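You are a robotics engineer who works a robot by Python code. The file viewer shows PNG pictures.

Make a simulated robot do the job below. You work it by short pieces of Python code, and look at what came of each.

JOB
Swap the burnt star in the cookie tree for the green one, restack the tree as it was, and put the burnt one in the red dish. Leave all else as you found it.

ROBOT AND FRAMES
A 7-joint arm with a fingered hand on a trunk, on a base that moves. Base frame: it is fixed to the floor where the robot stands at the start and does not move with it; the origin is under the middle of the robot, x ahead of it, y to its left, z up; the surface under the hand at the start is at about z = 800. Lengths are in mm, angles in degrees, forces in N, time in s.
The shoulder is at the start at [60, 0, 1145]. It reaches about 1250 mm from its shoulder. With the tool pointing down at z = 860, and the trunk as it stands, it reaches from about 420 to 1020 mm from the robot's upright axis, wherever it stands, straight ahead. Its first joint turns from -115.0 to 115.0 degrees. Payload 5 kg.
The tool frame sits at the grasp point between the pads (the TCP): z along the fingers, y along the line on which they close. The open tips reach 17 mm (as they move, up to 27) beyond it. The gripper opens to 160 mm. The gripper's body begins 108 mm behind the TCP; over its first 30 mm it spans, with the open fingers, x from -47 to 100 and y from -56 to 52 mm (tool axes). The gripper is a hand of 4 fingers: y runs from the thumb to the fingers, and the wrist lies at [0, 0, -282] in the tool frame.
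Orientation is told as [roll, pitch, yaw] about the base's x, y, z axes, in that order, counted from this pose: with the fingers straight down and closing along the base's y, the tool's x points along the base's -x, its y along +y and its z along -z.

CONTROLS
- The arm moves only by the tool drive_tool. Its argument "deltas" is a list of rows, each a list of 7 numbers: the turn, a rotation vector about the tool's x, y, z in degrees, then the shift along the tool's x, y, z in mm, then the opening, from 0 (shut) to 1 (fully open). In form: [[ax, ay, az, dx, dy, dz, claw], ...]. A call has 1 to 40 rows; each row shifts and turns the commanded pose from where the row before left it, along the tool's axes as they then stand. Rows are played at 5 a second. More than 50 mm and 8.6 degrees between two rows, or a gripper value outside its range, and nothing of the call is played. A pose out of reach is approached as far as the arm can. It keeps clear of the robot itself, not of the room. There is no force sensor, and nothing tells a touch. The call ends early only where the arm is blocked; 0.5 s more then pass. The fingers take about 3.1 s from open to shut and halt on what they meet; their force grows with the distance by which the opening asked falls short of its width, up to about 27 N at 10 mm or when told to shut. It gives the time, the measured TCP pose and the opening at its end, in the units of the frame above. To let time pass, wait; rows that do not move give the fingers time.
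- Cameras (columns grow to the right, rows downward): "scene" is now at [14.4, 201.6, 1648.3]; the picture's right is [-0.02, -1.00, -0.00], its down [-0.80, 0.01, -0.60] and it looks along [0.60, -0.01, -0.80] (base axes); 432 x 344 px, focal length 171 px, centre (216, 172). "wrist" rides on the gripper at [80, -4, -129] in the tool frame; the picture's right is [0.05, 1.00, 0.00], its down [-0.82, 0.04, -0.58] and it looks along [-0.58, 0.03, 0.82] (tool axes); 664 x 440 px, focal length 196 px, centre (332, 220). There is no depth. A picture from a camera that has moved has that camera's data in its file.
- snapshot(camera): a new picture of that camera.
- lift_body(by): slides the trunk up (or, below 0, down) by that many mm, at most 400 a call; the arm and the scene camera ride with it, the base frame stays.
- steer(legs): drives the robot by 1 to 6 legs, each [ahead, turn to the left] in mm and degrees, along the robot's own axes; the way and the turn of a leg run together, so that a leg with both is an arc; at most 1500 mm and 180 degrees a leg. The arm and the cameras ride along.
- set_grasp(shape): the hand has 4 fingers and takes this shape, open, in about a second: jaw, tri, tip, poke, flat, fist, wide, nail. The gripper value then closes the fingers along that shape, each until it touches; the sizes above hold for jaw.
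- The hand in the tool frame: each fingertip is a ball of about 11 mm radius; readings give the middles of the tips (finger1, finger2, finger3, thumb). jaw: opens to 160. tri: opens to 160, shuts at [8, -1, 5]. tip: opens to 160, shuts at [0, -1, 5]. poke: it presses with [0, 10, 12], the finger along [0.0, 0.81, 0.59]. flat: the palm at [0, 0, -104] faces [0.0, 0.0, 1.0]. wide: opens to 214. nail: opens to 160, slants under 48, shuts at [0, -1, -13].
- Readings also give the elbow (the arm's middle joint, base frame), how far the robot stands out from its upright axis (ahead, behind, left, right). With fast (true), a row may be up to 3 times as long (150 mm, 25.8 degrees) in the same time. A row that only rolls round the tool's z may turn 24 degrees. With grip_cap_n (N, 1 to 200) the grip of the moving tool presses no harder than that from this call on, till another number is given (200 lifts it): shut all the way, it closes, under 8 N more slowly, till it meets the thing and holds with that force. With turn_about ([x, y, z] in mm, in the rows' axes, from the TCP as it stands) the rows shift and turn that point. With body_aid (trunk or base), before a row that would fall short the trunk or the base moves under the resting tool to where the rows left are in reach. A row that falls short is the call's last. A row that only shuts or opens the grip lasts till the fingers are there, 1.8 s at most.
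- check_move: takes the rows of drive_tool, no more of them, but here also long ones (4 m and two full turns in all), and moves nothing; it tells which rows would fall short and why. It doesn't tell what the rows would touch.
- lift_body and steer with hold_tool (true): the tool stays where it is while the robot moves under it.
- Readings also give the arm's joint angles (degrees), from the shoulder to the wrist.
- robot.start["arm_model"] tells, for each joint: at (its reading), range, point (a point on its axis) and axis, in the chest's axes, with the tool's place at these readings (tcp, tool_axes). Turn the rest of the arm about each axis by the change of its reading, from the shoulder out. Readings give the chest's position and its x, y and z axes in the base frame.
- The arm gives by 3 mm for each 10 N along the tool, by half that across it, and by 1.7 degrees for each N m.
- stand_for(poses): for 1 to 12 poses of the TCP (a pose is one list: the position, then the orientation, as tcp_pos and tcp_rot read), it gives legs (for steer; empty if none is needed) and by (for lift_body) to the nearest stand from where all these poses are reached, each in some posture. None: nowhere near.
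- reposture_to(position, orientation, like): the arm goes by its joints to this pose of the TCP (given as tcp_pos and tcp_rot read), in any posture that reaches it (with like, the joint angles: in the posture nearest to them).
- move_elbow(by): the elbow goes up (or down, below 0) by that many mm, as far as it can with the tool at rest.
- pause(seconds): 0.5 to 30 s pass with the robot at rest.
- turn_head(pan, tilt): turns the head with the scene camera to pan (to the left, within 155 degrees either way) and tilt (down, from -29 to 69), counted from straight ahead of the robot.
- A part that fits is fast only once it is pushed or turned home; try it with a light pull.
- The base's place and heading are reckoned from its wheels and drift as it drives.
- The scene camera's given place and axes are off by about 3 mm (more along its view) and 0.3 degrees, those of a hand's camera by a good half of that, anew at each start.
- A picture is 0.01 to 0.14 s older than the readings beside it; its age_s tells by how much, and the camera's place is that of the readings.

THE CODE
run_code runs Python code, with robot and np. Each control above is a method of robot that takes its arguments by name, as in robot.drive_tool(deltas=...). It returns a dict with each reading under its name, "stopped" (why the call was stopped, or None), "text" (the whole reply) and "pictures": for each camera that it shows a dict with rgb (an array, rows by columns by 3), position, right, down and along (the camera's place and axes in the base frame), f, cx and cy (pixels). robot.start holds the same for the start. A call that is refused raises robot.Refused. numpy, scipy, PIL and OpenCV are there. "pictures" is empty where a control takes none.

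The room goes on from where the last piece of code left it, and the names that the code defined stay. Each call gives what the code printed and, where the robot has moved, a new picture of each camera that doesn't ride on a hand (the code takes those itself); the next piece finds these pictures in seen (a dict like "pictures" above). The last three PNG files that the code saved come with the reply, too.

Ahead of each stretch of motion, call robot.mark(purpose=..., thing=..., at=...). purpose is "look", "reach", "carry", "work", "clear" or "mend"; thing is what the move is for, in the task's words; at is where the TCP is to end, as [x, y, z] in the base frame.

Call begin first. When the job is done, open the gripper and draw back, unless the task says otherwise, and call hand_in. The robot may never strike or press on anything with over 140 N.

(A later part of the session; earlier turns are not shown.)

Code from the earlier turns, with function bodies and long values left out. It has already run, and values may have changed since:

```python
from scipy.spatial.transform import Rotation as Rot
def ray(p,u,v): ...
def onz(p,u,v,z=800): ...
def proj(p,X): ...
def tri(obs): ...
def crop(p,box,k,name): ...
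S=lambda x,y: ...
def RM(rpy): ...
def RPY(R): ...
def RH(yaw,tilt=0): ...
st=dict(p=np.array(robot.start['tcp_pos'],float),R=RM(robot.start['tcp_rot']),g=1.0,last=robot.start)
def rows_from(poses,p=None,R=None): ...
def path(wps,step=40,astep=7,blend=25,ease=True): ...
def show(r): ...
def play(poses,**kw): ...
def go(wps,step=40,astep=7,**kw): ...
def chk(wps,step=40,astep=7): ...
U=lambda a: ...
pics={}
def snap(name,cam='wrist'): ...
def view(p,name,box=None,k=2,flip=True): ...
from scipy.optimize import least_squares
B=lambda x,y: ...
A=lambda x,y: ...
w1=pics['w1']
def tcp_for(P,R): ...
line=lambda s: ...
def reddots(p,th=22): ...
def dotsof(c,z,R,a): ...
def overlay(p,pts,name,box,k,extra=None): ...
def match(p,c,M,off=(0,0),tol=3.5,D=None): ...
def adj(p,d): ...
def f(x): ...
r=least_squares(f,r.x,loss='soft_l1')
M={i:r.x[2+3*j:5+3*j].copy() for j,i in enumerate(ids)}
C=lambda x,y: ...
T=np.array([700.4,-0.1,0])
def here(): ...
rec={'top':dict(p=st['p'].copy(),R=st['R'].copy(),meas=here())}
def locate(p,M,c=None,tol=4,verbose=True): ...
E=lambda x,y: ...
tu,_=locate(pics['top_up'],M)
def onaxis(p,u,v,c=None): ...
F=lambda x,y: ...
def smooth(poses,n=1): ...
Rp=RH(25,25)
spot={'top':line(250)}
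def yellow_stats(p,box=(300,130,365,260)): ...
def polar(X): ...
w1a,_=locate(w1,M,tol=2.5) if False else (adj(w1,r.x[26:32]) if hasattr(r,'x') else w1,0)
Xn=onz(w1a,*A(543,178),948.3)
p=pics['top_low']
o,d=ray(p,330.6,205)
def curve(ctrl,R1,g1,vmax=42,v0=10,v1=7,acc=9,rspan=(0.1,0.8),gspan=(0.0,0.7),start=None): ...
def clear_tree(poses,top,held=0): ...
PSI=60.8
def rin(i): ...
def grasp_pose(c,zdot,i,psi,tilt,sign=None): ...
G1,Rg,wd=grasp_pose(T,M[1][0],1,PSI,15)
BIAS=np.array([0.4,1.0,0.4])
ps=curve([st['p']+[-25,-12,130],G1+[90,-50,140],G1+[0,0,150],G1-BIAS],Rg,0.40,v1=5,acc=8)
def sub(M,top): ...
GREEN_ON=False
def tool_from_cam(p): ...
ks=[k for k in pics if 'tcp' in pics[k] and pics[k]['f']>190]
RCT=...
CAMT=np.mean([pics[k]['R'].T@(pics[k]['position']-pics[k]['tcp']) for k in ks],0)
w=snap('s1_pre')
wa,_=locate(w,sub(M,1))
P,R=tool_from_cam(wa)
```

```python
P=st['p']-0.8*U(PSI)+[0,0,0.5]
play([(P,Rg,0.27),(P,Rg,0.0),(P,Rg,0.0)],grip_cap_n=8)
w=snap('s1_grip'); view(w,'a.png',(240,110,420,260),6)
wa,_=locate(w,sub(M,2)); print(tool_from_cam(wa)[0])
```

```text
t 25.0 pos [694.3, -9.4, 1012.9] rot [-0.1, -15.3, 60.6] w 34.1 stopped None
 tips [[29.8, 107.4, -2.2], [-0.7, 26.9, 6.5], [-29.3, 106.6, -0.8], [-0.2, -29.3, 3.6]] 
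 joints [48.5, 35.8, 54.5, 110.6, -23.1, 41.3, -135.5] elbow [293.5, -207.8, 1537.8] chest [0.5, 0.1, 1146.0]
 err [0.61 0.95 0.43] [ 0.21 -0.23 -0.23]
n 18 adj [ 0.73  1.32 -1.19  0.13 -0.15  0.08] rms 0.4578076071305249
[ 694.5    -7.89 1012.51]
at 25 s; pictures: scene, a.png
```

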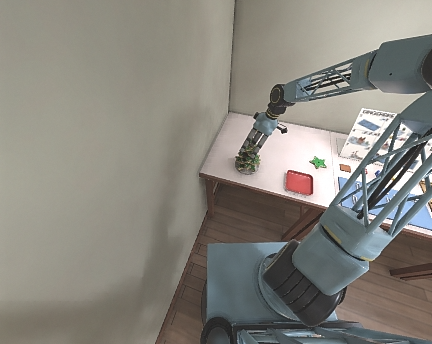

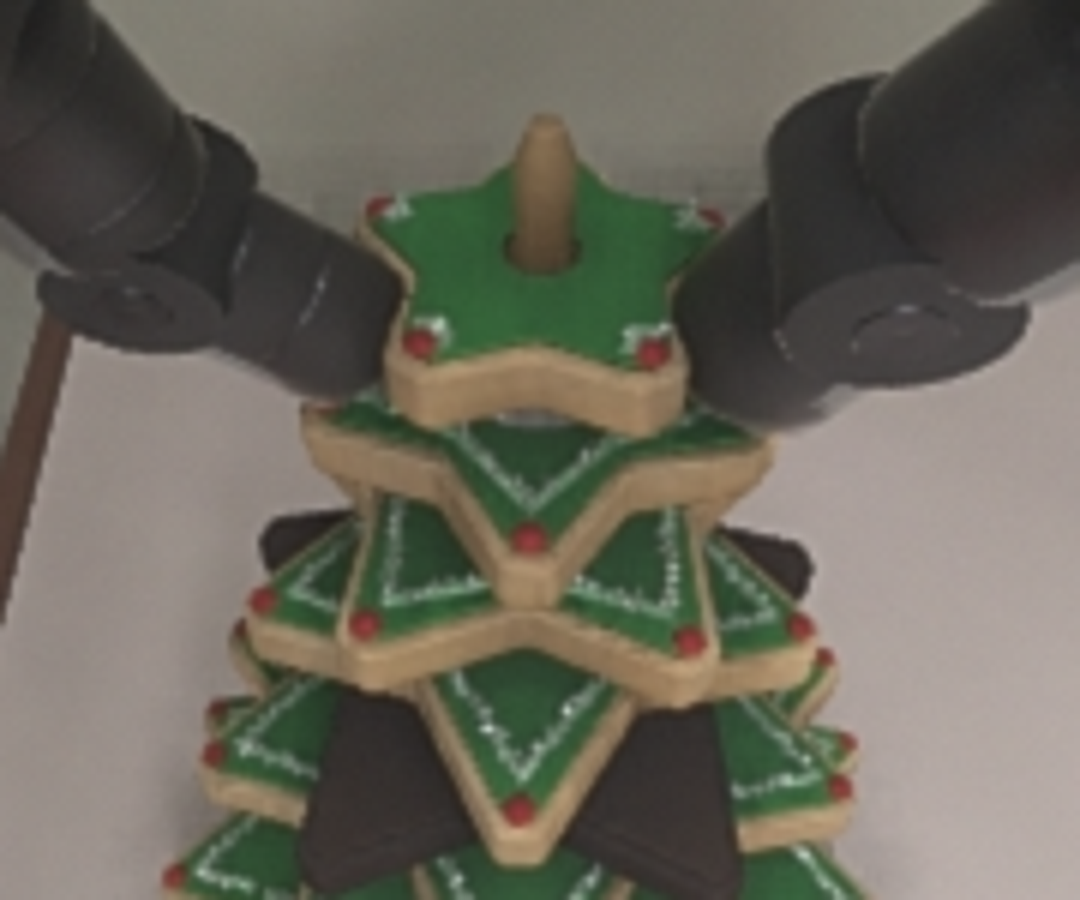

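```python
rec[1]=dict(p=st['p'].copy(),R=st['R'].copy(),meas=here(),cam=tool_from_cam(wa))
spot[1]=line(180)
robot.mark(purpose='carry',thing='first star, off the rod to the table',at=list(map(float,spot[1]+[0,0,823])))
P=st['p'].copy()
play([(P+[0,0,z],Rg,0) for z in (4,11,21,33,46,58)])
w=snap('s1_up'); view(w,'a.png',(240,80,420,260),6)
```

```text
t 26.7 pos [693.8, -9.9, 1070.2] rot [-0.1, -15.3, 60.6] w 34.1 stopped None
 tips [[30.6, 97.2, 4.8], [-0.7, 26.9, 6.5], [-30.1, 95.1, 4.5], [-0.2, -29.3, 3.6]] 
 joints [51.6, 32.3, 58.8, 108.2, -19.5, 47.0, -137.3] elbow [266.3, -198.2, 1552.8] chest [0.7, -0.0, 1145.9]
 err [ 0.11  0.45 -0.27] [ 0.21 -0.23 -0.23]
at 27 s; pictures: scene, a.png
```

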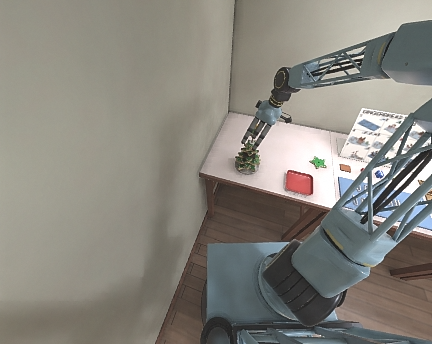

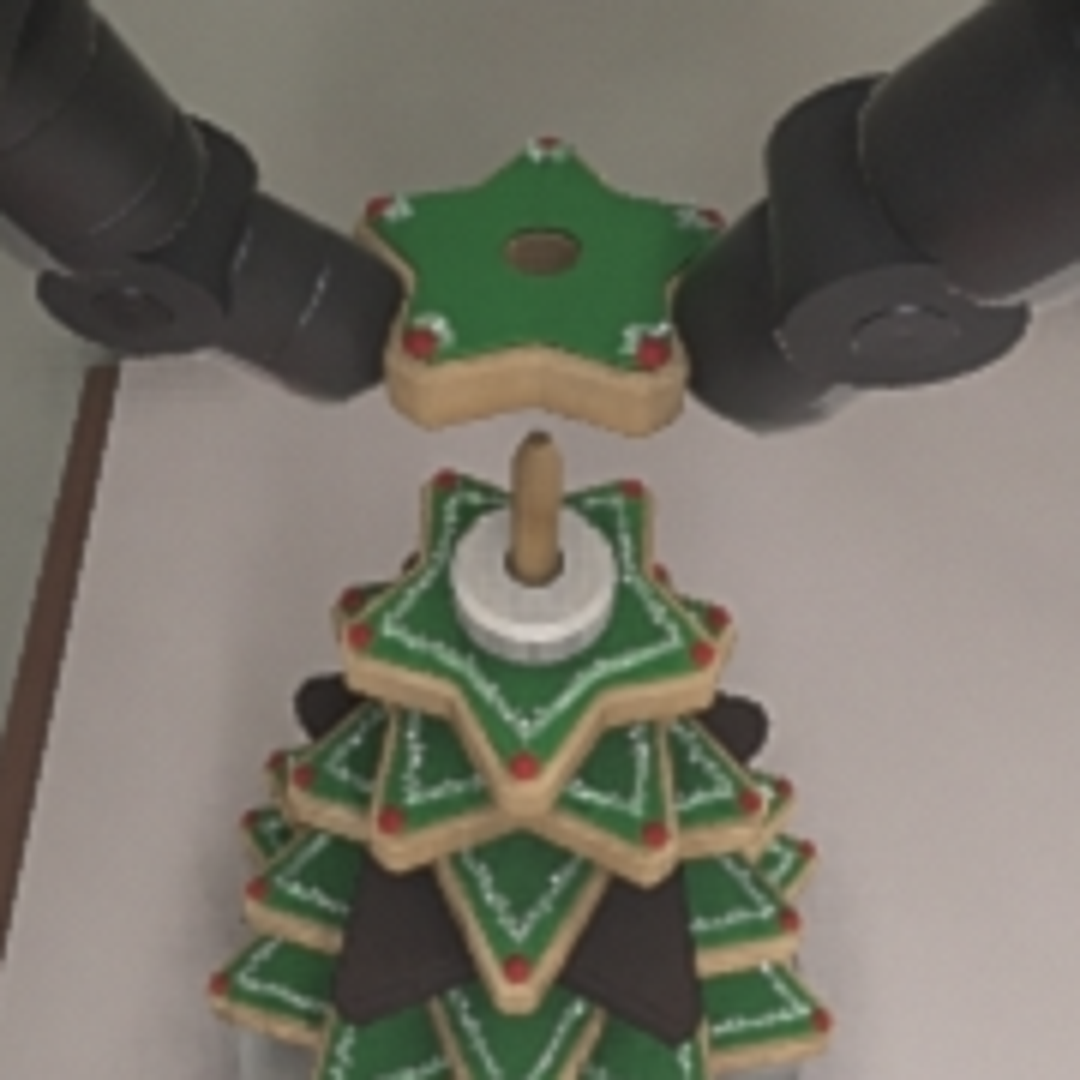

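```python
def carry_pose(i,c,psi,z):
    """TCP that puts star i's centre over c, as it is held"""
    rel=rec[i]['R'].T@np.r_[(T-rec[i]['meas'][0])[:2],0]; R=RH(psi,rec[i].get('tilt',15))
    P=np.array(c,float)-R@rel; P[2]=z; return P,R
Pd,Rd=carry_pose(1,spot[1],25,820)
robot.mark(purpose='carry',thing='first star, off the rod to the table',at=list(map(float,Pd)))
ps=curve([st['p']+[90,-60,20],Pd+[0,0,200],Pd+[0,0,12]-BIAS],Rd,0,v0=10,v1=6,acc=8,vmax=40)
print(len(ps),clear_tree(ps,2,34))
ps=[(p,R,0.15 if j>=len(ps)-3 else 0) for j,(p,R,g) in enumerate(ps)]
play(ps)
w=snap('s1_low'); view(w,'a.png',(200,80,480,280),4)
```

```text
15 (np.float64(15.7), 5, array([ 709.,  -21., 1055.]))
t 30.2 pos [953.6, -141.8, 832.5] rot [0.0, -15.0, 24.8] w 34.1 stopped None
 tips [[30.2, 106.0, -0.5], [-0.2, 27.6, 5.9], [-30.1, 105.5, -1.2], [-0.2, -29.3, 3.6]] 
 joints [28.3, 64.6, 32.1, 67.6, -28.3, 42.9, -111.5] elbow [482.2, -199.5, 1327.2] chest [0.5, 0.1, 1146.0]
 err [1.54 0.19 0.9 ] [-0.  -0.  -0.2]
at 30 s; pictures: scene, a.png
```

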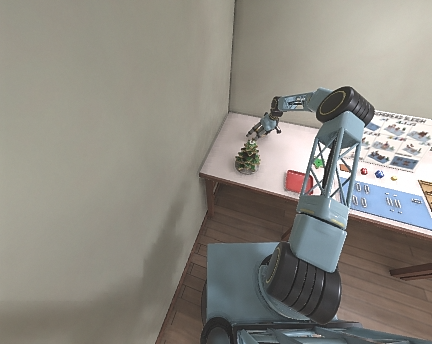

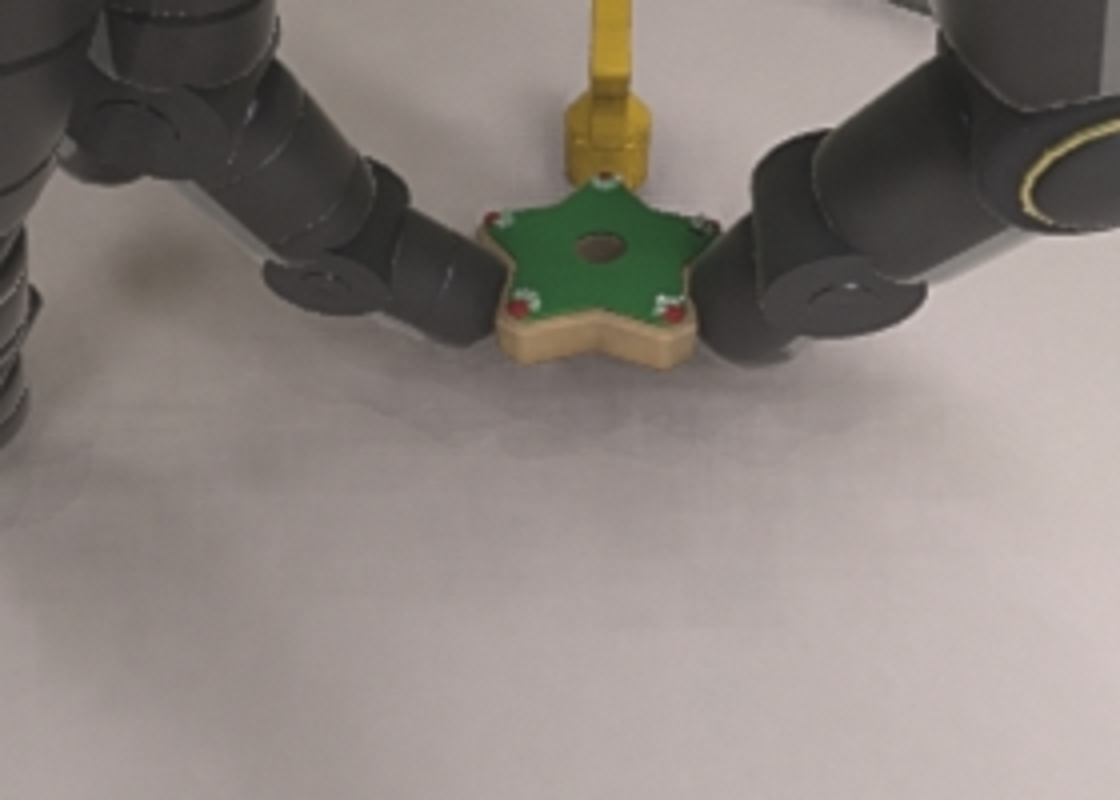

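```python
P=st['p'].copy()
play([(np.r_[P[:2],z],Rd,0.15) for z in (825,820.5,818)])
w=snap('s1_down'); view(w,'a.png',(200,80,480,280),4)
```

```text
t 31.4 pos [952.1, -140.8, 819.2] rot [-0.1, -15.0, 24.8] w 34.1 stopped None
 tips [[30.0, 108.1, -2.4], [-0.2, 27.6, 5.9], [-29.7, 106.9, -1.8], [-0.2, -29.3, 3.6]] 
 joints [28.1, 65.4, 31.7, 67.7, -28.6, 41.9, -111.4] elbow [485.4, -199.7, 1320.1] chest [0.4, 0.1, 1146.0]
 err [0.04 1.19 1.2 ] [-0.09 -0.04 -0.23]
at 31 s; pictures: scene, a.png
```

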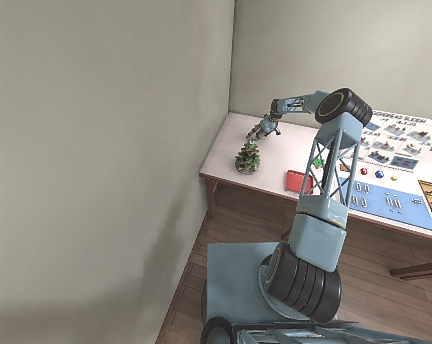

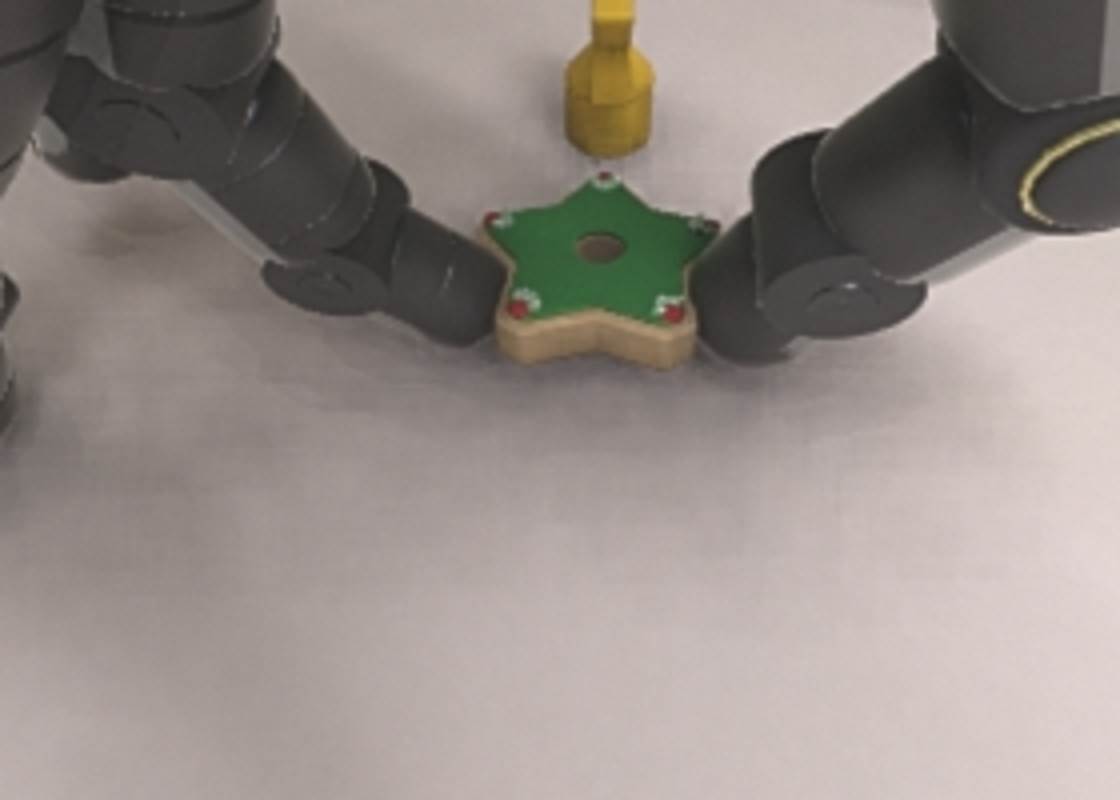

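```python
play([(np.r_[P[:2],815.5],Rd,0.15)])
w=snap('s1_down2'); view(w,'a.png',(200,80,480,280),4)
print([tool_from_cam(pics[k])[0] for k in('s1_low','s1_down','s1_down2')])
for k in('s1_low','s1_down','s1_down2'): print(yellow_stats(pics[k],(310,232,350,300)))
```

```text
t 32.1 pos [952.3, -141.1, 819.1] rot [-0.1, -15.0, 24.8] w 33.1 stopped None
 tips [[29.4, 99.0, 1.8], [0.5, 26.1, 5.6], [-29.8, 95.2, 4.1], [-0.2, -29.3, 3.6]] 
 joints [28.1, 65.4, 31.6, 67.6, -28.6, 42.0, -111.4] elbow [481.7, -199.8, 1318.6] chest [0.2, 0.1, 1146.0]
 err [0.24 0.89 3.6 ] [-0.09 -0.04 -0.23]
[array([ 953.63, -140.05,  833.44]), array([ 951.61, -140.52,  820.05]), array([ 951.72, -140.77,  819.94])]
[328.04 327.06 256.54 233.   287.   734.91]
[327.76 326.59 266.16 241.   299.   837.06]
[328.05 326.83 266.11 241.   299.   838.24]
at 32 s; pictures: scene, a.png
```

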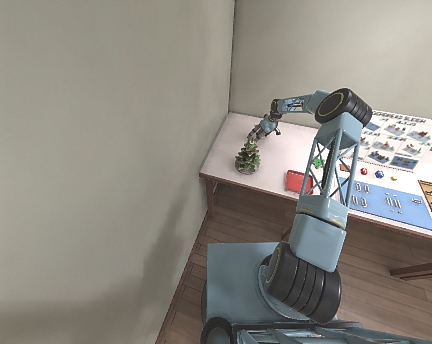

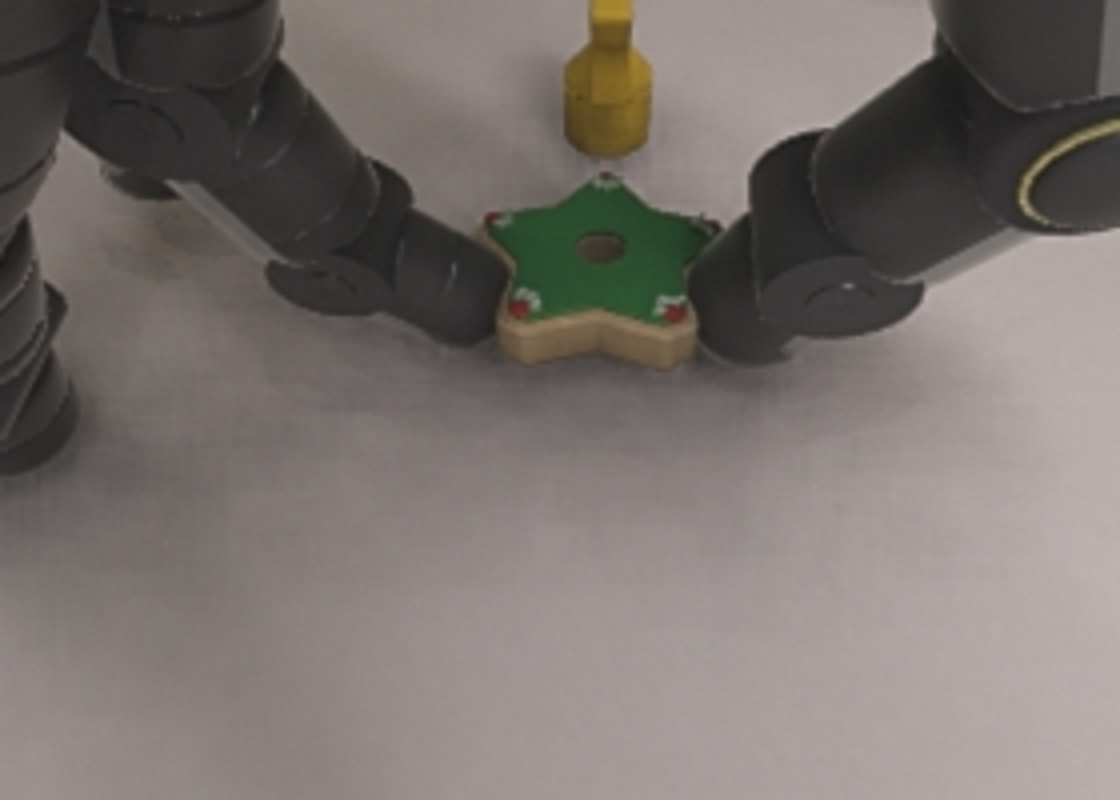

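```python
robot.mark(purpose='clear',thing='first star',at=list(map(float,np.r_[P[:2],820])))
play([(np.r_[P[:2],818.5],Rd,0.15),(np.r_[P[:2],818.5],Rd,0.26),(np.r_[P[:2],819],Rd,0.38)])
w=snap('s1_rel'); view(w,'a.png',(200,80,480,280),4)
def fit_star(p,Rdot,x0,th=12,free_tilt=False,tol=6,fixz=None,verbose=True):
    """pose of one star from its red dots: x,y,z,angle(,tilts)"""
    D=reddots(p,th); x=np.r_[x0,0,0].astype(float)
    def pts(x): return x[:3]+np.array([Rdot*U(x[3]+72*k) for k in range(5)])@Rot.from_rotvec([x[4],x[5],0],degrees=True).as_matrix().T
    for t in (tol,tol/2,2):
        Pp=proj(p,pts(x)); L=[]
        for k in range(5):
            e=np.linalg.norm(D[:,:2]-Pp[k],axis=1); j=e.argmin()
            if e[j]<t: L.append((k,D[j,:2]))
        g=lambda y:np.r_[np.concatenate([(proj(p,pts(y)[k])-uv)/0.25 for k,uv in L]),y[4:]/(5 if free_tilt else 0.01),0 if fixz is None else (y[2]-fixz)/0.2]
        r=least_squares(g,x); x=r.x
    if verbose: print('n',len(L),'pose',x,'rms',np.sqrt((r.fun**2).mean()).round(2),'sd',np.sqrt(np.diag(np.linalg.inv(r.jac.T@r.jac))))
    return x
for k in('s1_down','s1_down2'): fit_star(pics[k],24.5,[*spot[1][:2],820,25],tol=8)
fit_star(w,24.5,[*spot[1][:2],814,25],tol=8)
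```

```text
t 34.5 pos [952.4, -141.1, 819.0] rot [0.1, -15.0, 24.8] w 53.3 stopped None
 tips [[29.6, 118.5, -10.6], [0.1, 32.3, 5.7], [-29.7, 117.1, -8.6], [0.2, -39.9, 3.1]] 
 joints [28.1, 65.4, 31.8, 67.6, -28.6, 42.1, -111.5] elbow [481.7, -199.8, 1318.6] chest [0.6, -0.0, 1145.9]
 err [0.34 0.89 0.  ] [ 0.09  0.04 -0.17]
n 3 pose [ 963.44 -135.71  819.13   25.96   -0.      0.  ] rms 0.53 sd [0.62 0.39 0.67 0.39 0.01 0.01]
n 3 pose [ 963.8  -136.05  818.84   25.79   -0.      0.  ] rms 0.51 sd [0.63 0.39 0.67 0.39 0.01 0.01]
n 3 pose [ 961.4  -137.94  811.92   25.24    0.     -0.  ] rms 0.32 sd [0.61 0.38 0.72 0.38 0.01 0.01]
at 35 s; pictures: scene, a.png
```

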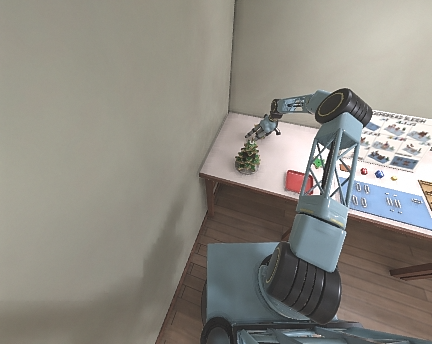

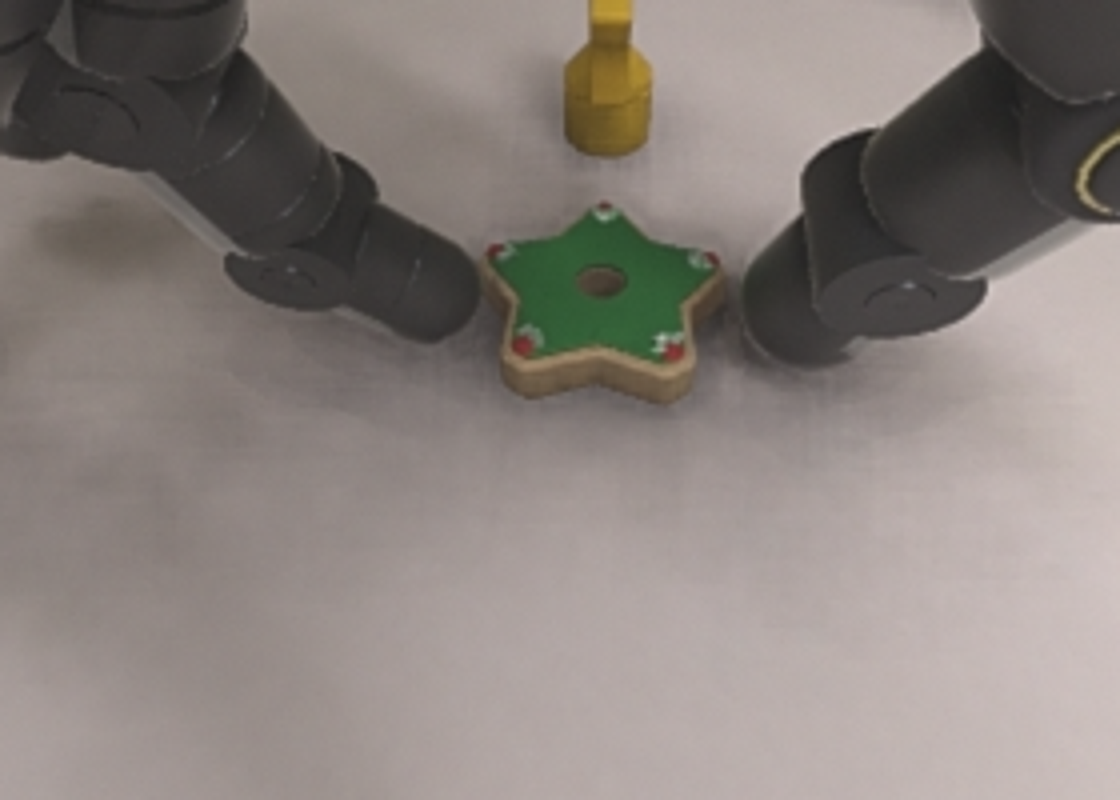

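```python
r_=robot.snapshot(camera='wrist'); print(r_.keys())
w=snap('s1_rel2'); view(w,'a.png',(200,80,480,280),4)
su,_=locate(pics['s1_up'],sub(M,2))
G=lambda x,y:(420-x/6,260-y/6)
for z in (1001,1002,1003): print(z,onz(su,*G(535,567),z),onz(su,*G(451,570),z),onz(su,*G(618,575),z))
print('spacer top',onaxis(su,*G(535,567)),'tip',onaxis(su,*G(540,438)))
for xy in [(455,683),(598,692),(420,555),(648,565)]: print(polar(onz(su,*G(*xy),990.6)))
for xy in [(528,825)]: print(polar(onz(su,*G(*xy),969.6)))
view(pics['s1_up'],'b.png',(300,130,362,200),16)
```

```text
dict_keys(['stopped', 'text', 'taken', 'pictures'])
n 22 adj [-0.02  1.42 -0.75  0.16 -0.19 -0.01] rms 0.4514491178033849
1001 [ 700.5    -0.25 1001.  ] [ 687.31    5.44 1001.  ] [ 712.53   -7.84 1001.  ]
1002 [ 700.17   -0.87 1002.  ] [ 687.06    4.79 1002.  ] [ 712.12   -8.41 1002.  ]
1003 [ 699.84   -1.49 1003.  ] [ 686.8     4.13 1003.  ] [ 711.72   -8.99 1003.  ]
spacer top [ 700.54   -0.18 1000.88] tip [ 700.66   -0.24 1034.08]
[ 20.4 203.9 990.6]
[ 20.2 275.8 990.6]
[ 22.8 128.7 990.6]
[ 22.4 354.2 990.6]
[ 29.4 242.5 969.6]
at 35 s; pictures: a.png, b.png
```

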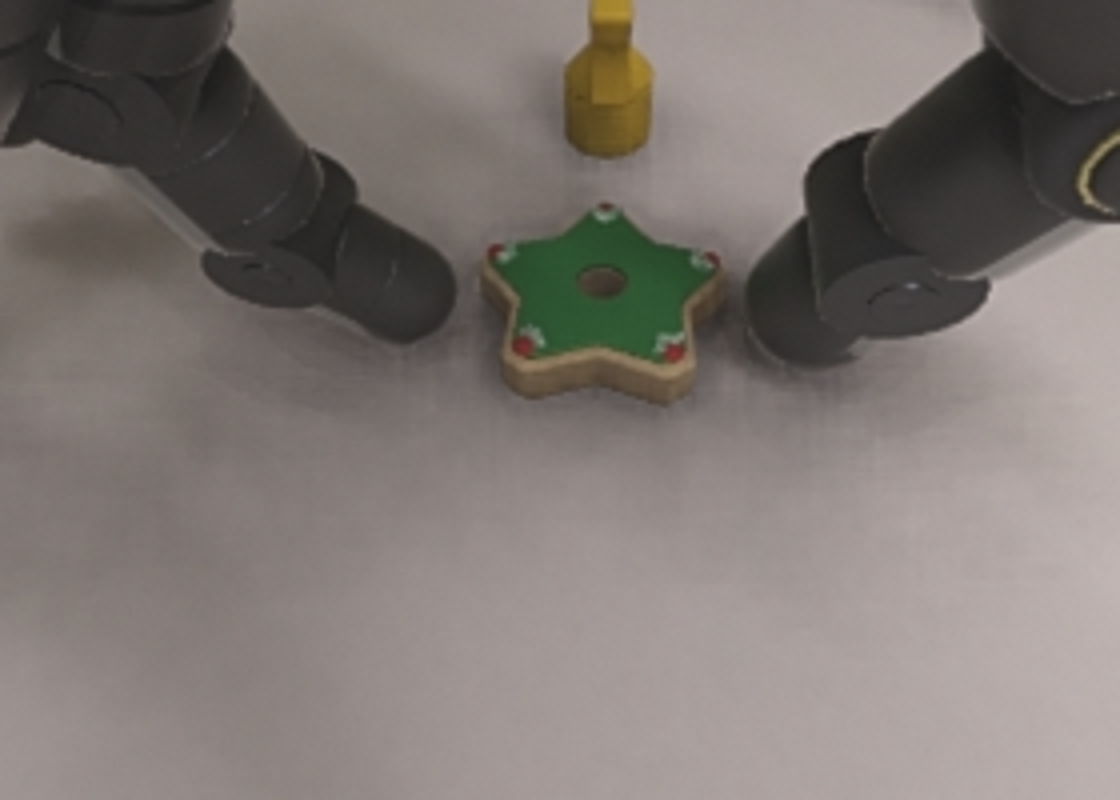

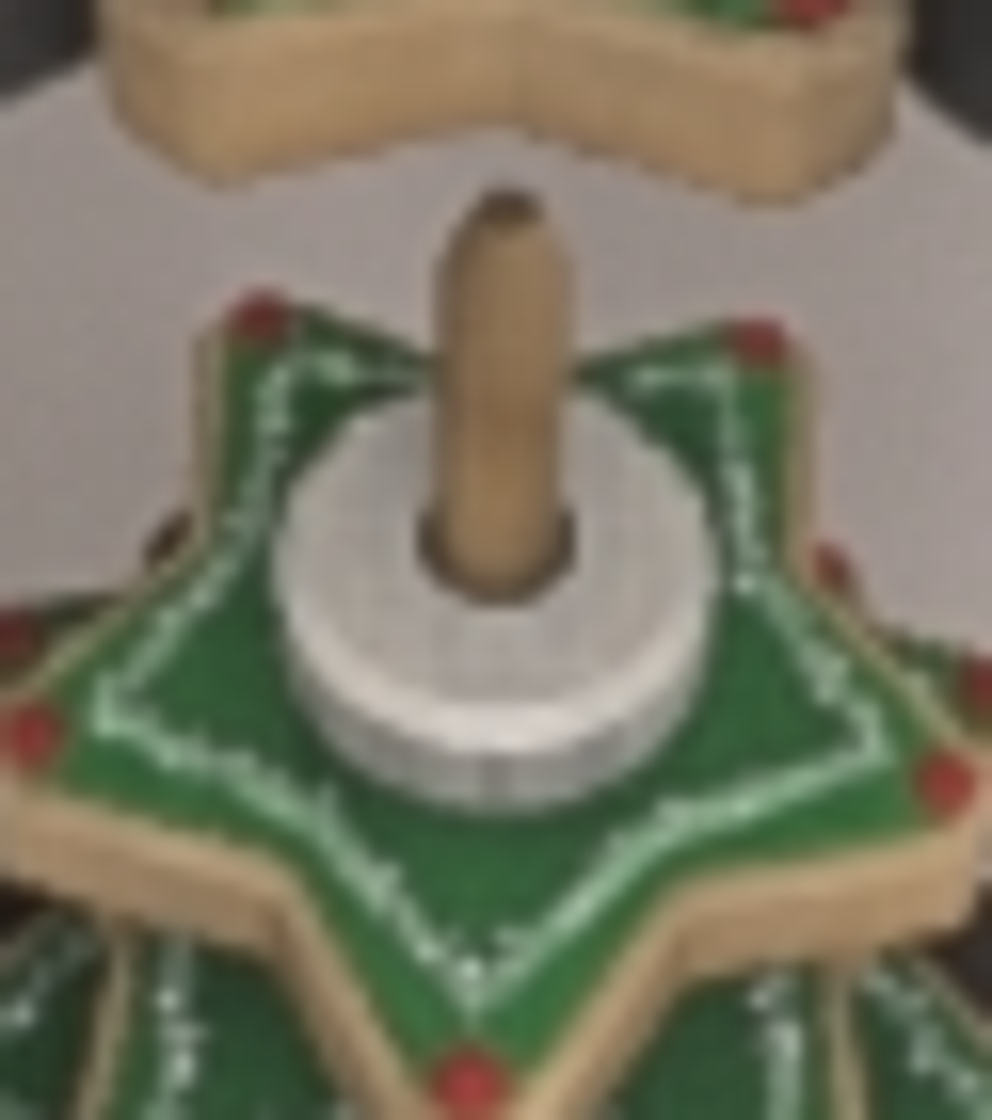

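```python
def grasp2(c,zdot,i,psi,dz=5.0):
    d=rin(i)+11.8; R=RH(psi,0)
    return np.r_[c[:2],zdot+dz]-0.309*d*U(psi)+0.3*U(psi+90),R,2*0.951*d-22
PS={1:60.8,2:24.9,3:60.8,4:24.9,5:60.8}
def reach_star(i,c1=None):
    Gp,R,wd=grasp2(T,M[i][0],i,PS[i]); g=(wd+30)/160
    robot.mark(purpose='reach',thing={2:'second star',3:'third star',4:'fourth star',5:'burnt star'}[i],at=list(map(float,Gp)))
    top=np.r_[Gp[:2],1078]
    a=curve([st['p']+[0,0,150],top+[95,-70,45],top+[0,0,40],np.r_[Gp[:2],1040]-BIAS],R,g,v1=22,acc=8)
    n=max(2,int(np.ceil((1040-Gp[2])/20))+1); u=np.linspace(0,1,n+1)[1:]; u=1-(1-u)**1.5
    b=[(np.r_[Gp[:2],1040+(Gp[2]-1040)*x]-BIAS,R,g) for x in u]
    print('clear',clear_tree(a,i),len(a+b),'width',wd)
    return a+b,Gp
def check_pre(i,Gp):
    w=snap(f's{i}_pre'); wa,_=locate(w,sub(M,i)); P,R=tool_from_cam(wa); e=P-Gp
    print('by picture: ahead %.1f left %.1f up %.1f'%(e@U(PS[i]),e@U(PS[i]+90),e[2]),RPY(R))
    e=here()[0]-Gp; print('by reading: ahead %.1f left %.1f up %.1f'%(e@U(PS[i]),e@U(PS[i]+90),e[2]))
    view(w,'a.png',(220,110,440,280),5)
ps,Gp=reach_star(2)
print(robot.check_move(deltas=rows_from(ps))['text'])
if clear_tree(ps[:-3],2)[0]>4:
    play(ps); check_pre(2,Gp)
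```

```text
clear (np.float64(24.2), 9, array([ 722.,   10., 1065.])) 18 width 40.908903484600216
every row is in reach
fingertips at the last pose, as now bent (base frame): [[612.0, 96.0, 1011.0], [675.0, 30.0, 991.0], [667.0, 119.0, 1009.0], [708.0, -41.0, 993.0]]
t 38.6 pos [690.7, -4.0, 997.0] rot [-0.2, 0.0, 24.7] w 70.0 stopped None
 tips [[30.0, 125.1, -15.7], [-0.2, 45.6, 5.8], [-30.7, 122.5, -12.0], [-0.1, -47.2, 4.4]] 
 joints [27.3, 31.8, 35.1, 106.5, -23.9, 49.1, -95.0] elbow [333.5, -112.6, 1551.9] chest [0.6, 0.1, 1145.4]
 err [0.1  1.13 0.32] [-0.18 -0.08 -0.2 ]
n 22 adj [-0.04 -0.48 -1.95 -0.1  -0.23  0.05] rms 0.6691921770800568
by picture: ahead 1.2 left 0.6 up -1.0 [-0.35 -0.2  24.73]
by reading: ahead -0.2 left 0.2 up -0.1
at 39 s; pictures: scene, a.png
```

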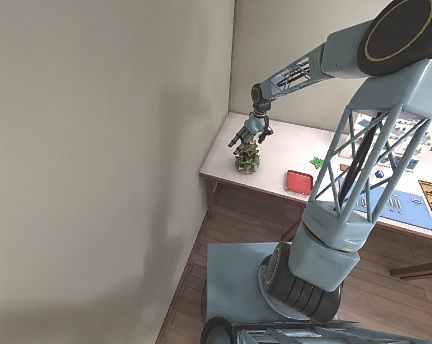

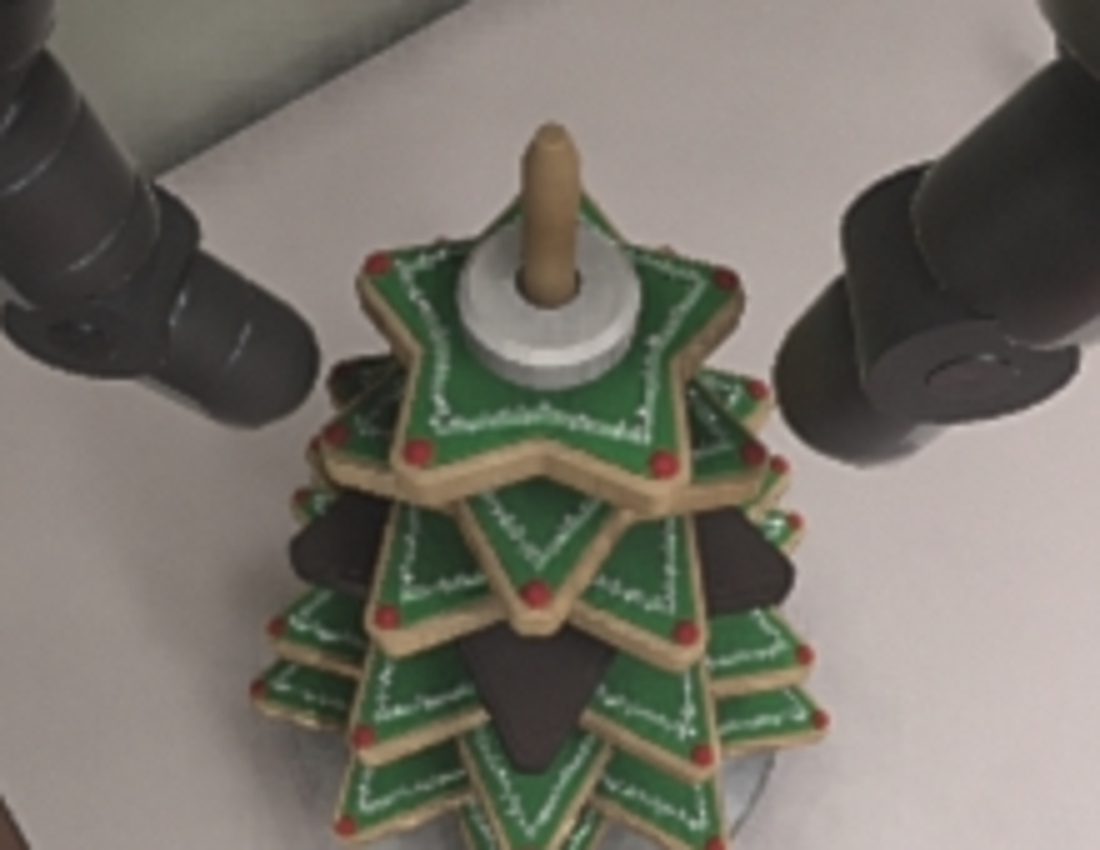

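```python
def close_on(i,wd,shift=(0,0,0),cap=8):
    P=st['p']+np.array(shift,float); R=st['R']
    play([(P,R,(wd+9)/160),(P,R,0.0),(P,R,0.0)],grip_cap_n=cap)
    w=snap(f's{i}_grip'); view(w,'a.png',(220,110,440,280),5)
    wa,_=locate(w,sub(M,i+1))
    rec[i]=dict(p=st['p'].copy(),R=st['R'].copy(),meas=here(),cam=tool_from_cam(wa),tilt=0,width=st['last']['width'])
    return wa
def lift_off(i,zend):
    P=st['p'].copy(); H=zend-P[2]; zs=[]; z=0; v=4
    while z+v<H-8: z+=v; zs.append(z); v=min(v+5,18)
    zs+=[H-0.35*(H-z),H]
    play([(P+[0,0,z],st['R'],st['g']) for z in zs])
    w=snap(f's{i}_up'); view(w,'b.png',(220,80,440,280),5)
wa=close_on(2,41)
fit_star(wa,M[2][1],[*T[:2],*M[2][[0,2]]],free_tilt=True,tol=3)
if 36<st['last']['width']<45:
    spot[2]=line(105)
    robot.mark(purpose='carry',thing='second star with its spacer, off the rod to the table',at=list(map(float,spot[2]+[0,0,817])))
    lift_off(2,1068)
    wa,_=locate(pics['s2_up'],sub(M,3)); fit_star(wa,M[2][1],[*T[:2],M[2][0]+71,M[2][2]],free_tilt=True,tol=4)
```

```text
t 41.4 pos [690.7, -3.9, 997.3] rot [-0.3, -0.1, 24.7] w 39.6 stopped None
 tips [[29.7, 112.0, -5.0], [0.5, 29.7, 6.4], [-29.7, 111.7, -3.7], [0.2, -33.4, 3.3]] 
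 joints [27.3, 31.7, 35.2, 106.5, -23.9, 49.0, -95.0] elbow [331.0, -113.5, 1552.0] chest [0.5, 0.1, 1145.4]
 err [0.1  1.23 0.62] [-0.23 -0.22 -0.2 ]
n 14 adj [-0.16 -0.63 -2.18 -0.08 -0.26  0.1 ] rms 0.5223840316577603
n 4 pose [701.31   0.31 991.56  25.56  -0.27  -0.11] rms 0.31 sd [0.32 0.18 0.53 0.28 0.59 0.69]
t 43.2 pos [691.8, -3.9, 1067.3] rot [-0.3, -0.1, 24.7] w 39.6 stopped None
 tips [[30.3, 108.1, -1.3], [0.5, 29.7, 6.4], [-29.9, 106.6, -2.3], [0.2, -33.4, 3.3]] 
 joints [29.5, 27.1, 37.7, 103.5, -19.9, 56.0, -98.3] elbow [298.2, -102.9, 1573.4] chest [0.6, 0.1, 1145.4]
 err [ 1.2   1.23 -0.7 ] [-0.23 -0.22 -0.2 ]
n 15 adj [ 0.44  0.58 -1.12  0.03 -0.26  0.08] rms 0.39519848710429134
n 5 pose [ 701.6    -0.4  1063.48   25.5    -0.84    0.96] rms 0.36 sd [0.31 0.17 0.53 0.23 0.51 0.51]
at 43 s; pictures: scene, a.png, b.png
```

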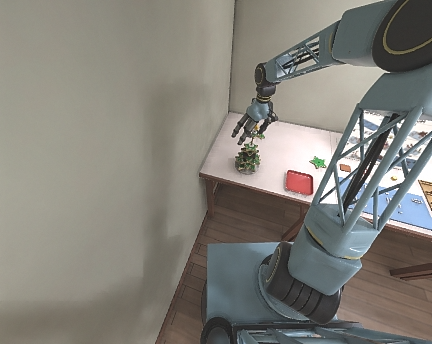

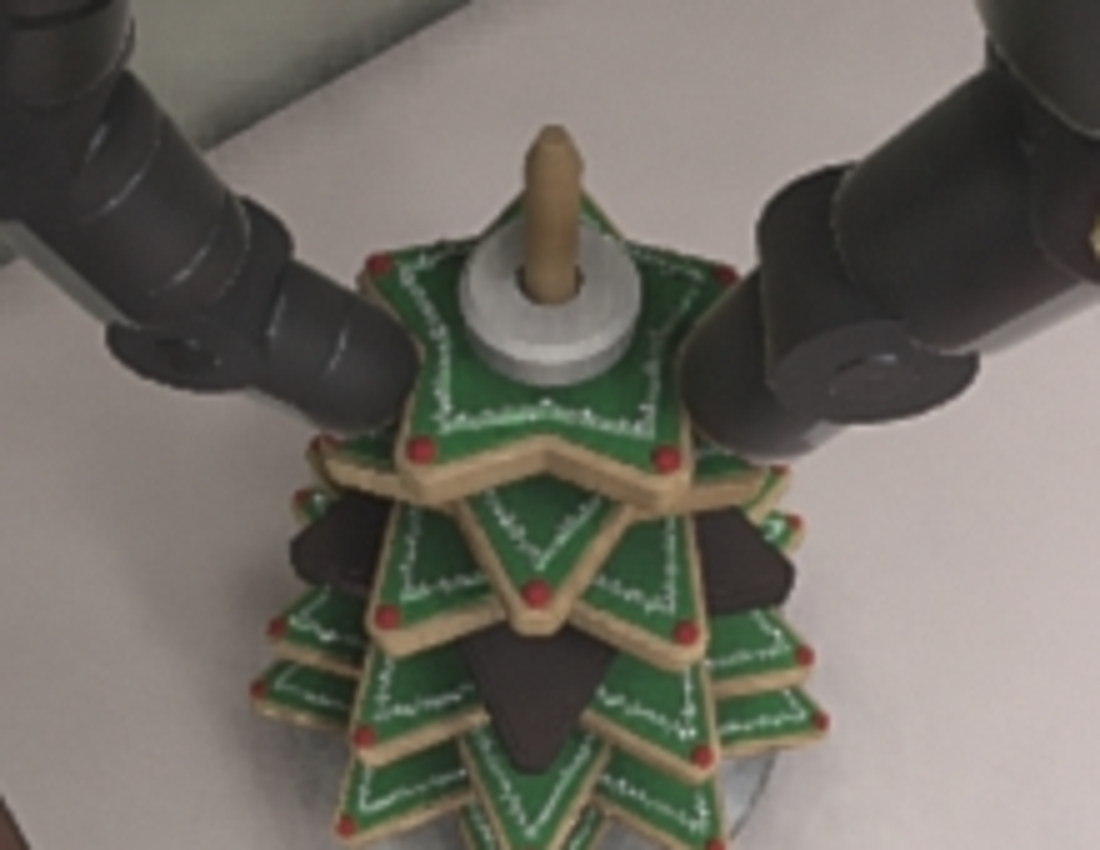

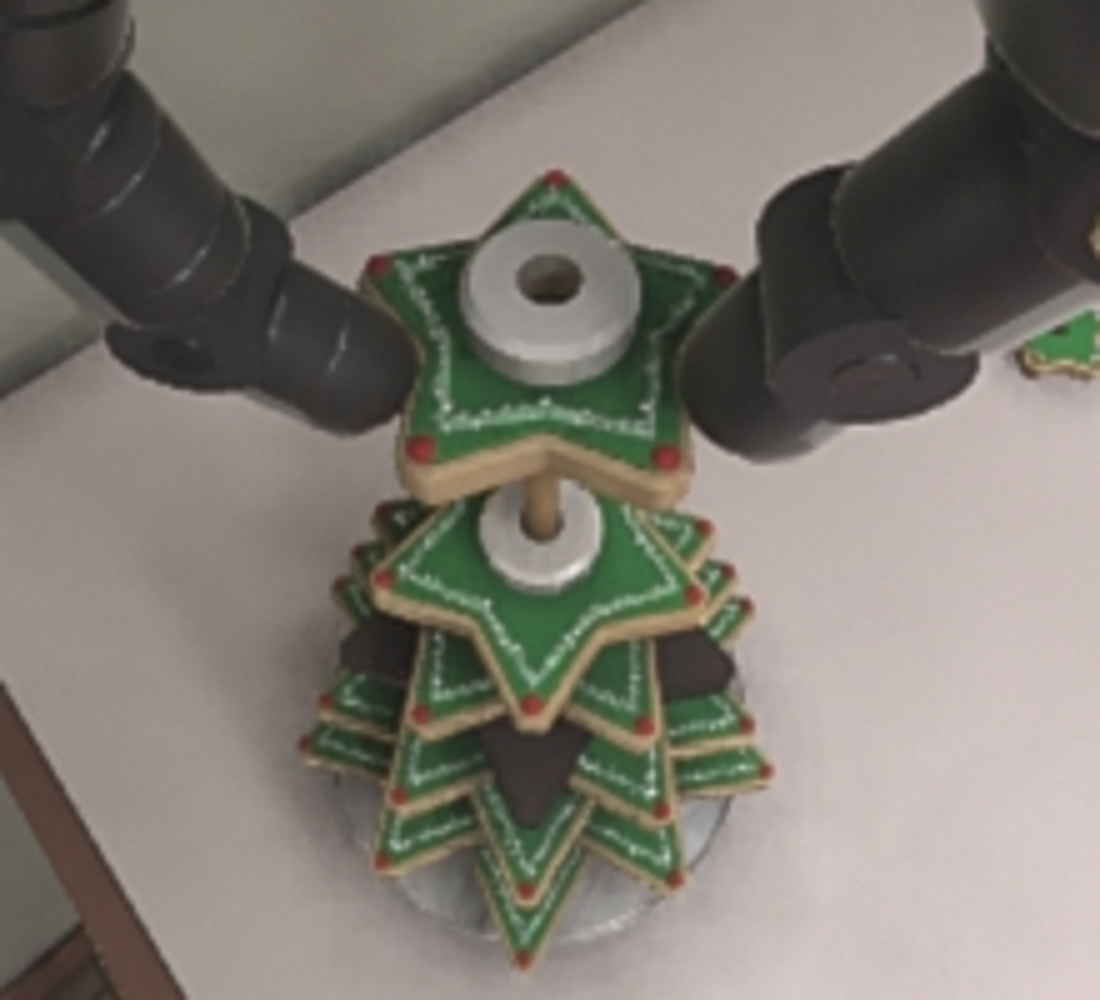

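```python
def park(i,zt=816.6,psi=25):
    Pd,Rd=carry_pose(i,spot[i],psi,zt); Pd[:2]-=BIAS[:2]
    robot.mark(purpose='carry',thing={2:'second',3:'third',4:'fourth'}[i]+' star with its spacer, to the table',at=list(map(float,Pd)))
    d=(Pd-st['p'])*[1,1,0]
    ps=curve([st['p']+0.62*d+[0,0,25],Pd+[0,0,210],Pd+[0,0,3]],Rd,0,v0=9,v1=5,acc=7,vmax=38)+[(Pd,Rd,0)]
    c=clear_tree(ps,i+1,rec[i]['width']); print(len(ps),c)
    # held star against rod and tree
    gm=min(min(np.hypot(max(np.hypot(*(p+R@(rec[i]['R'].T@np.r_[(T-rec[i]['meas'][0])[:2],0])-T)[:2])-(21+7*i)-rr,0),max(p[2]-18-zz,0)) for rr,zz in [(4,1036)]+[(21+7*k,1034.8-21.25*k) for k in range(i+1,10)]) for p,R,g in ps); print('star gap',gm)
    if c[0]<5 or gm<5: return False
    play(ps); w=snap(f's{i}_down'); view(w,'a.png',(220,110,440,280),5)
    rec[i].update(pp=st['p'].copy(),pR=st['R'].copy(),pmeas=here())
    return fit_star(w,M[i][1],[*spot[i][:2],812,psi],free_tilt=True,tol=6)
park(2)
```

```text
17 (np.float64(17.4), 4, array([ 708.,   -5., 1064.]))
star gap 15.279846205907688
t 47.1 pos [886.6, -173.6, 817.2] rot [-0.3, -0.1, 24.7] w 40.3 stopped None
 tips [[30.3, 108.1, -1.3], [0.5, 29.7, 6.4], [-29.9, 106.6, -2.3], [0.2, -33.4, 3.3]] 
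 joints [26.3, 63.7, 27.8, 68.1, -30.9, 55.1, -109.2] elbow [486.3, -186.6, 1334.4] chest [0.0, -0.4, 1144.8]
 err [ 1.82 -0.08  0.6 ] [-0.23 -0.22 -0.3 ]
n 5 pose [ 895.2  -168.7   815.2    25.55   -0.45    1.5 ] rms 0.44 sd [0.31 0.17 0.53 0.23 0.51 0.5 ]
at 47 s; pictures: scene, a.png
```

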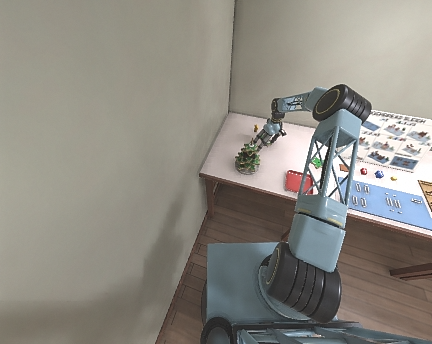

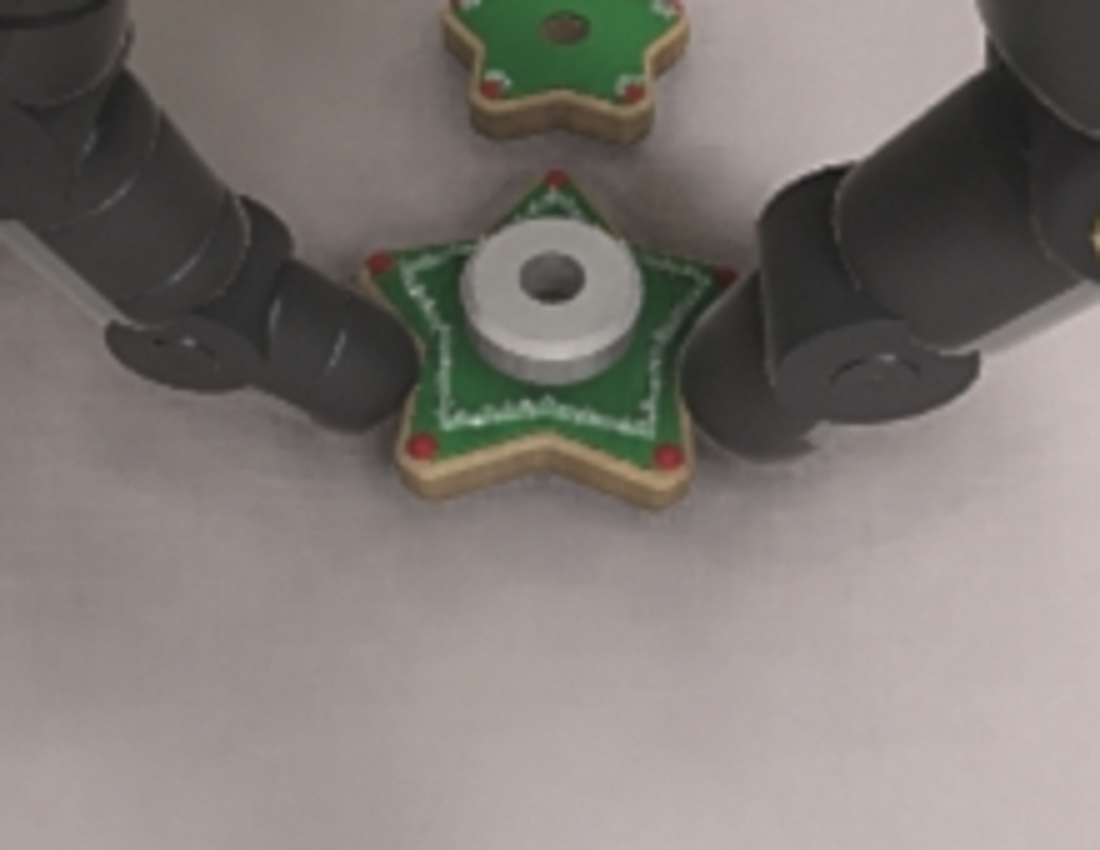

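```python
def release(i,dz=0,name=None,extra=24):
    P=st['p']+[0,0,dz]; R=st['R']; wd=st['last']['width']
    ps=([(P,R,0.0)] if dz else [])
    if ps: play(ps)
    rec[i].update(pp=P.copy(),pmeas=here())
    robot.mark(purpose='clear',thing=name or {1:'first',2:'second',3:'third',4:'fourth',5:'burnt'}[i]+' star',at=list(map(float,P)))
    play([(P,R,(wd+extra)/160),(P,R,(wd+extra)/160)])
    w=snap(f's{i}_rel'); view(w,'a.png',(220,110,440,280),5); return w
w=release(2,-1.3)
rec[2]['table']=fit_star(w,M[2][1],[*spot[2][:2],812,25],tol=6)
rec[1]['table']=fit_star(w,M[1][1],[962,-137,812,25],tol=4)
```

```text
t 47.8 pos [886.8, -173.7, 817.1] rot [-0.3, -0.1, 24.7] w 40.0 stopped None
 tips [[29.1, 96.1, 4.7], [-0.6, 29.8, 5.5], [-30.1, 95.6, 4.1], [0.2, -33.4, 3.3]] 
 joints [26.3, 63.7, 27.7, 68.1, -30.9, 55.0, -109.1] elbow [486.3, -186.6, 1334.4] chest [0.0, -0.4, 1144.8]
 err [ 2.02 -0.18  1.8 ] [-0.23 -0.22 -0.3 ]
t 49.8 pos [884.9, -172.0, 818.2] rot [0.0, -0.1, 24.8] w 64.9 stopped None
 tips [[29.8, 121.6, -12.7], [-0.3, 43.8, 6.4], [-30.8, 117.5, -8.4], [0.0, -43.8, 4.0]] 
 joints [26.5, 63.8, 28.0, 68.1, -30.7, 55.1, -109.4] elbow [482.0, -189.3, 1329.5] chest [-0.1, -0.3, 1144.8]
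 err [0.12 1.52 2.9 ] [ 0.04 -0.09 -0.2 ]
n 5 pose [ 895.65 -168.76  813.5    25.18    0.     -0.  ] rms 0.28 sd [0.26 0.15 0.43 0.18 0.01 0.01]
n 2 pose [ 964.09 -136.17  811.46   25.47   -0.     -0.  ] rms 0.0 sd [1.61 0.85 1.64 1.   0.01 0.01]
at 50 s; pictures: scene, a.png
```

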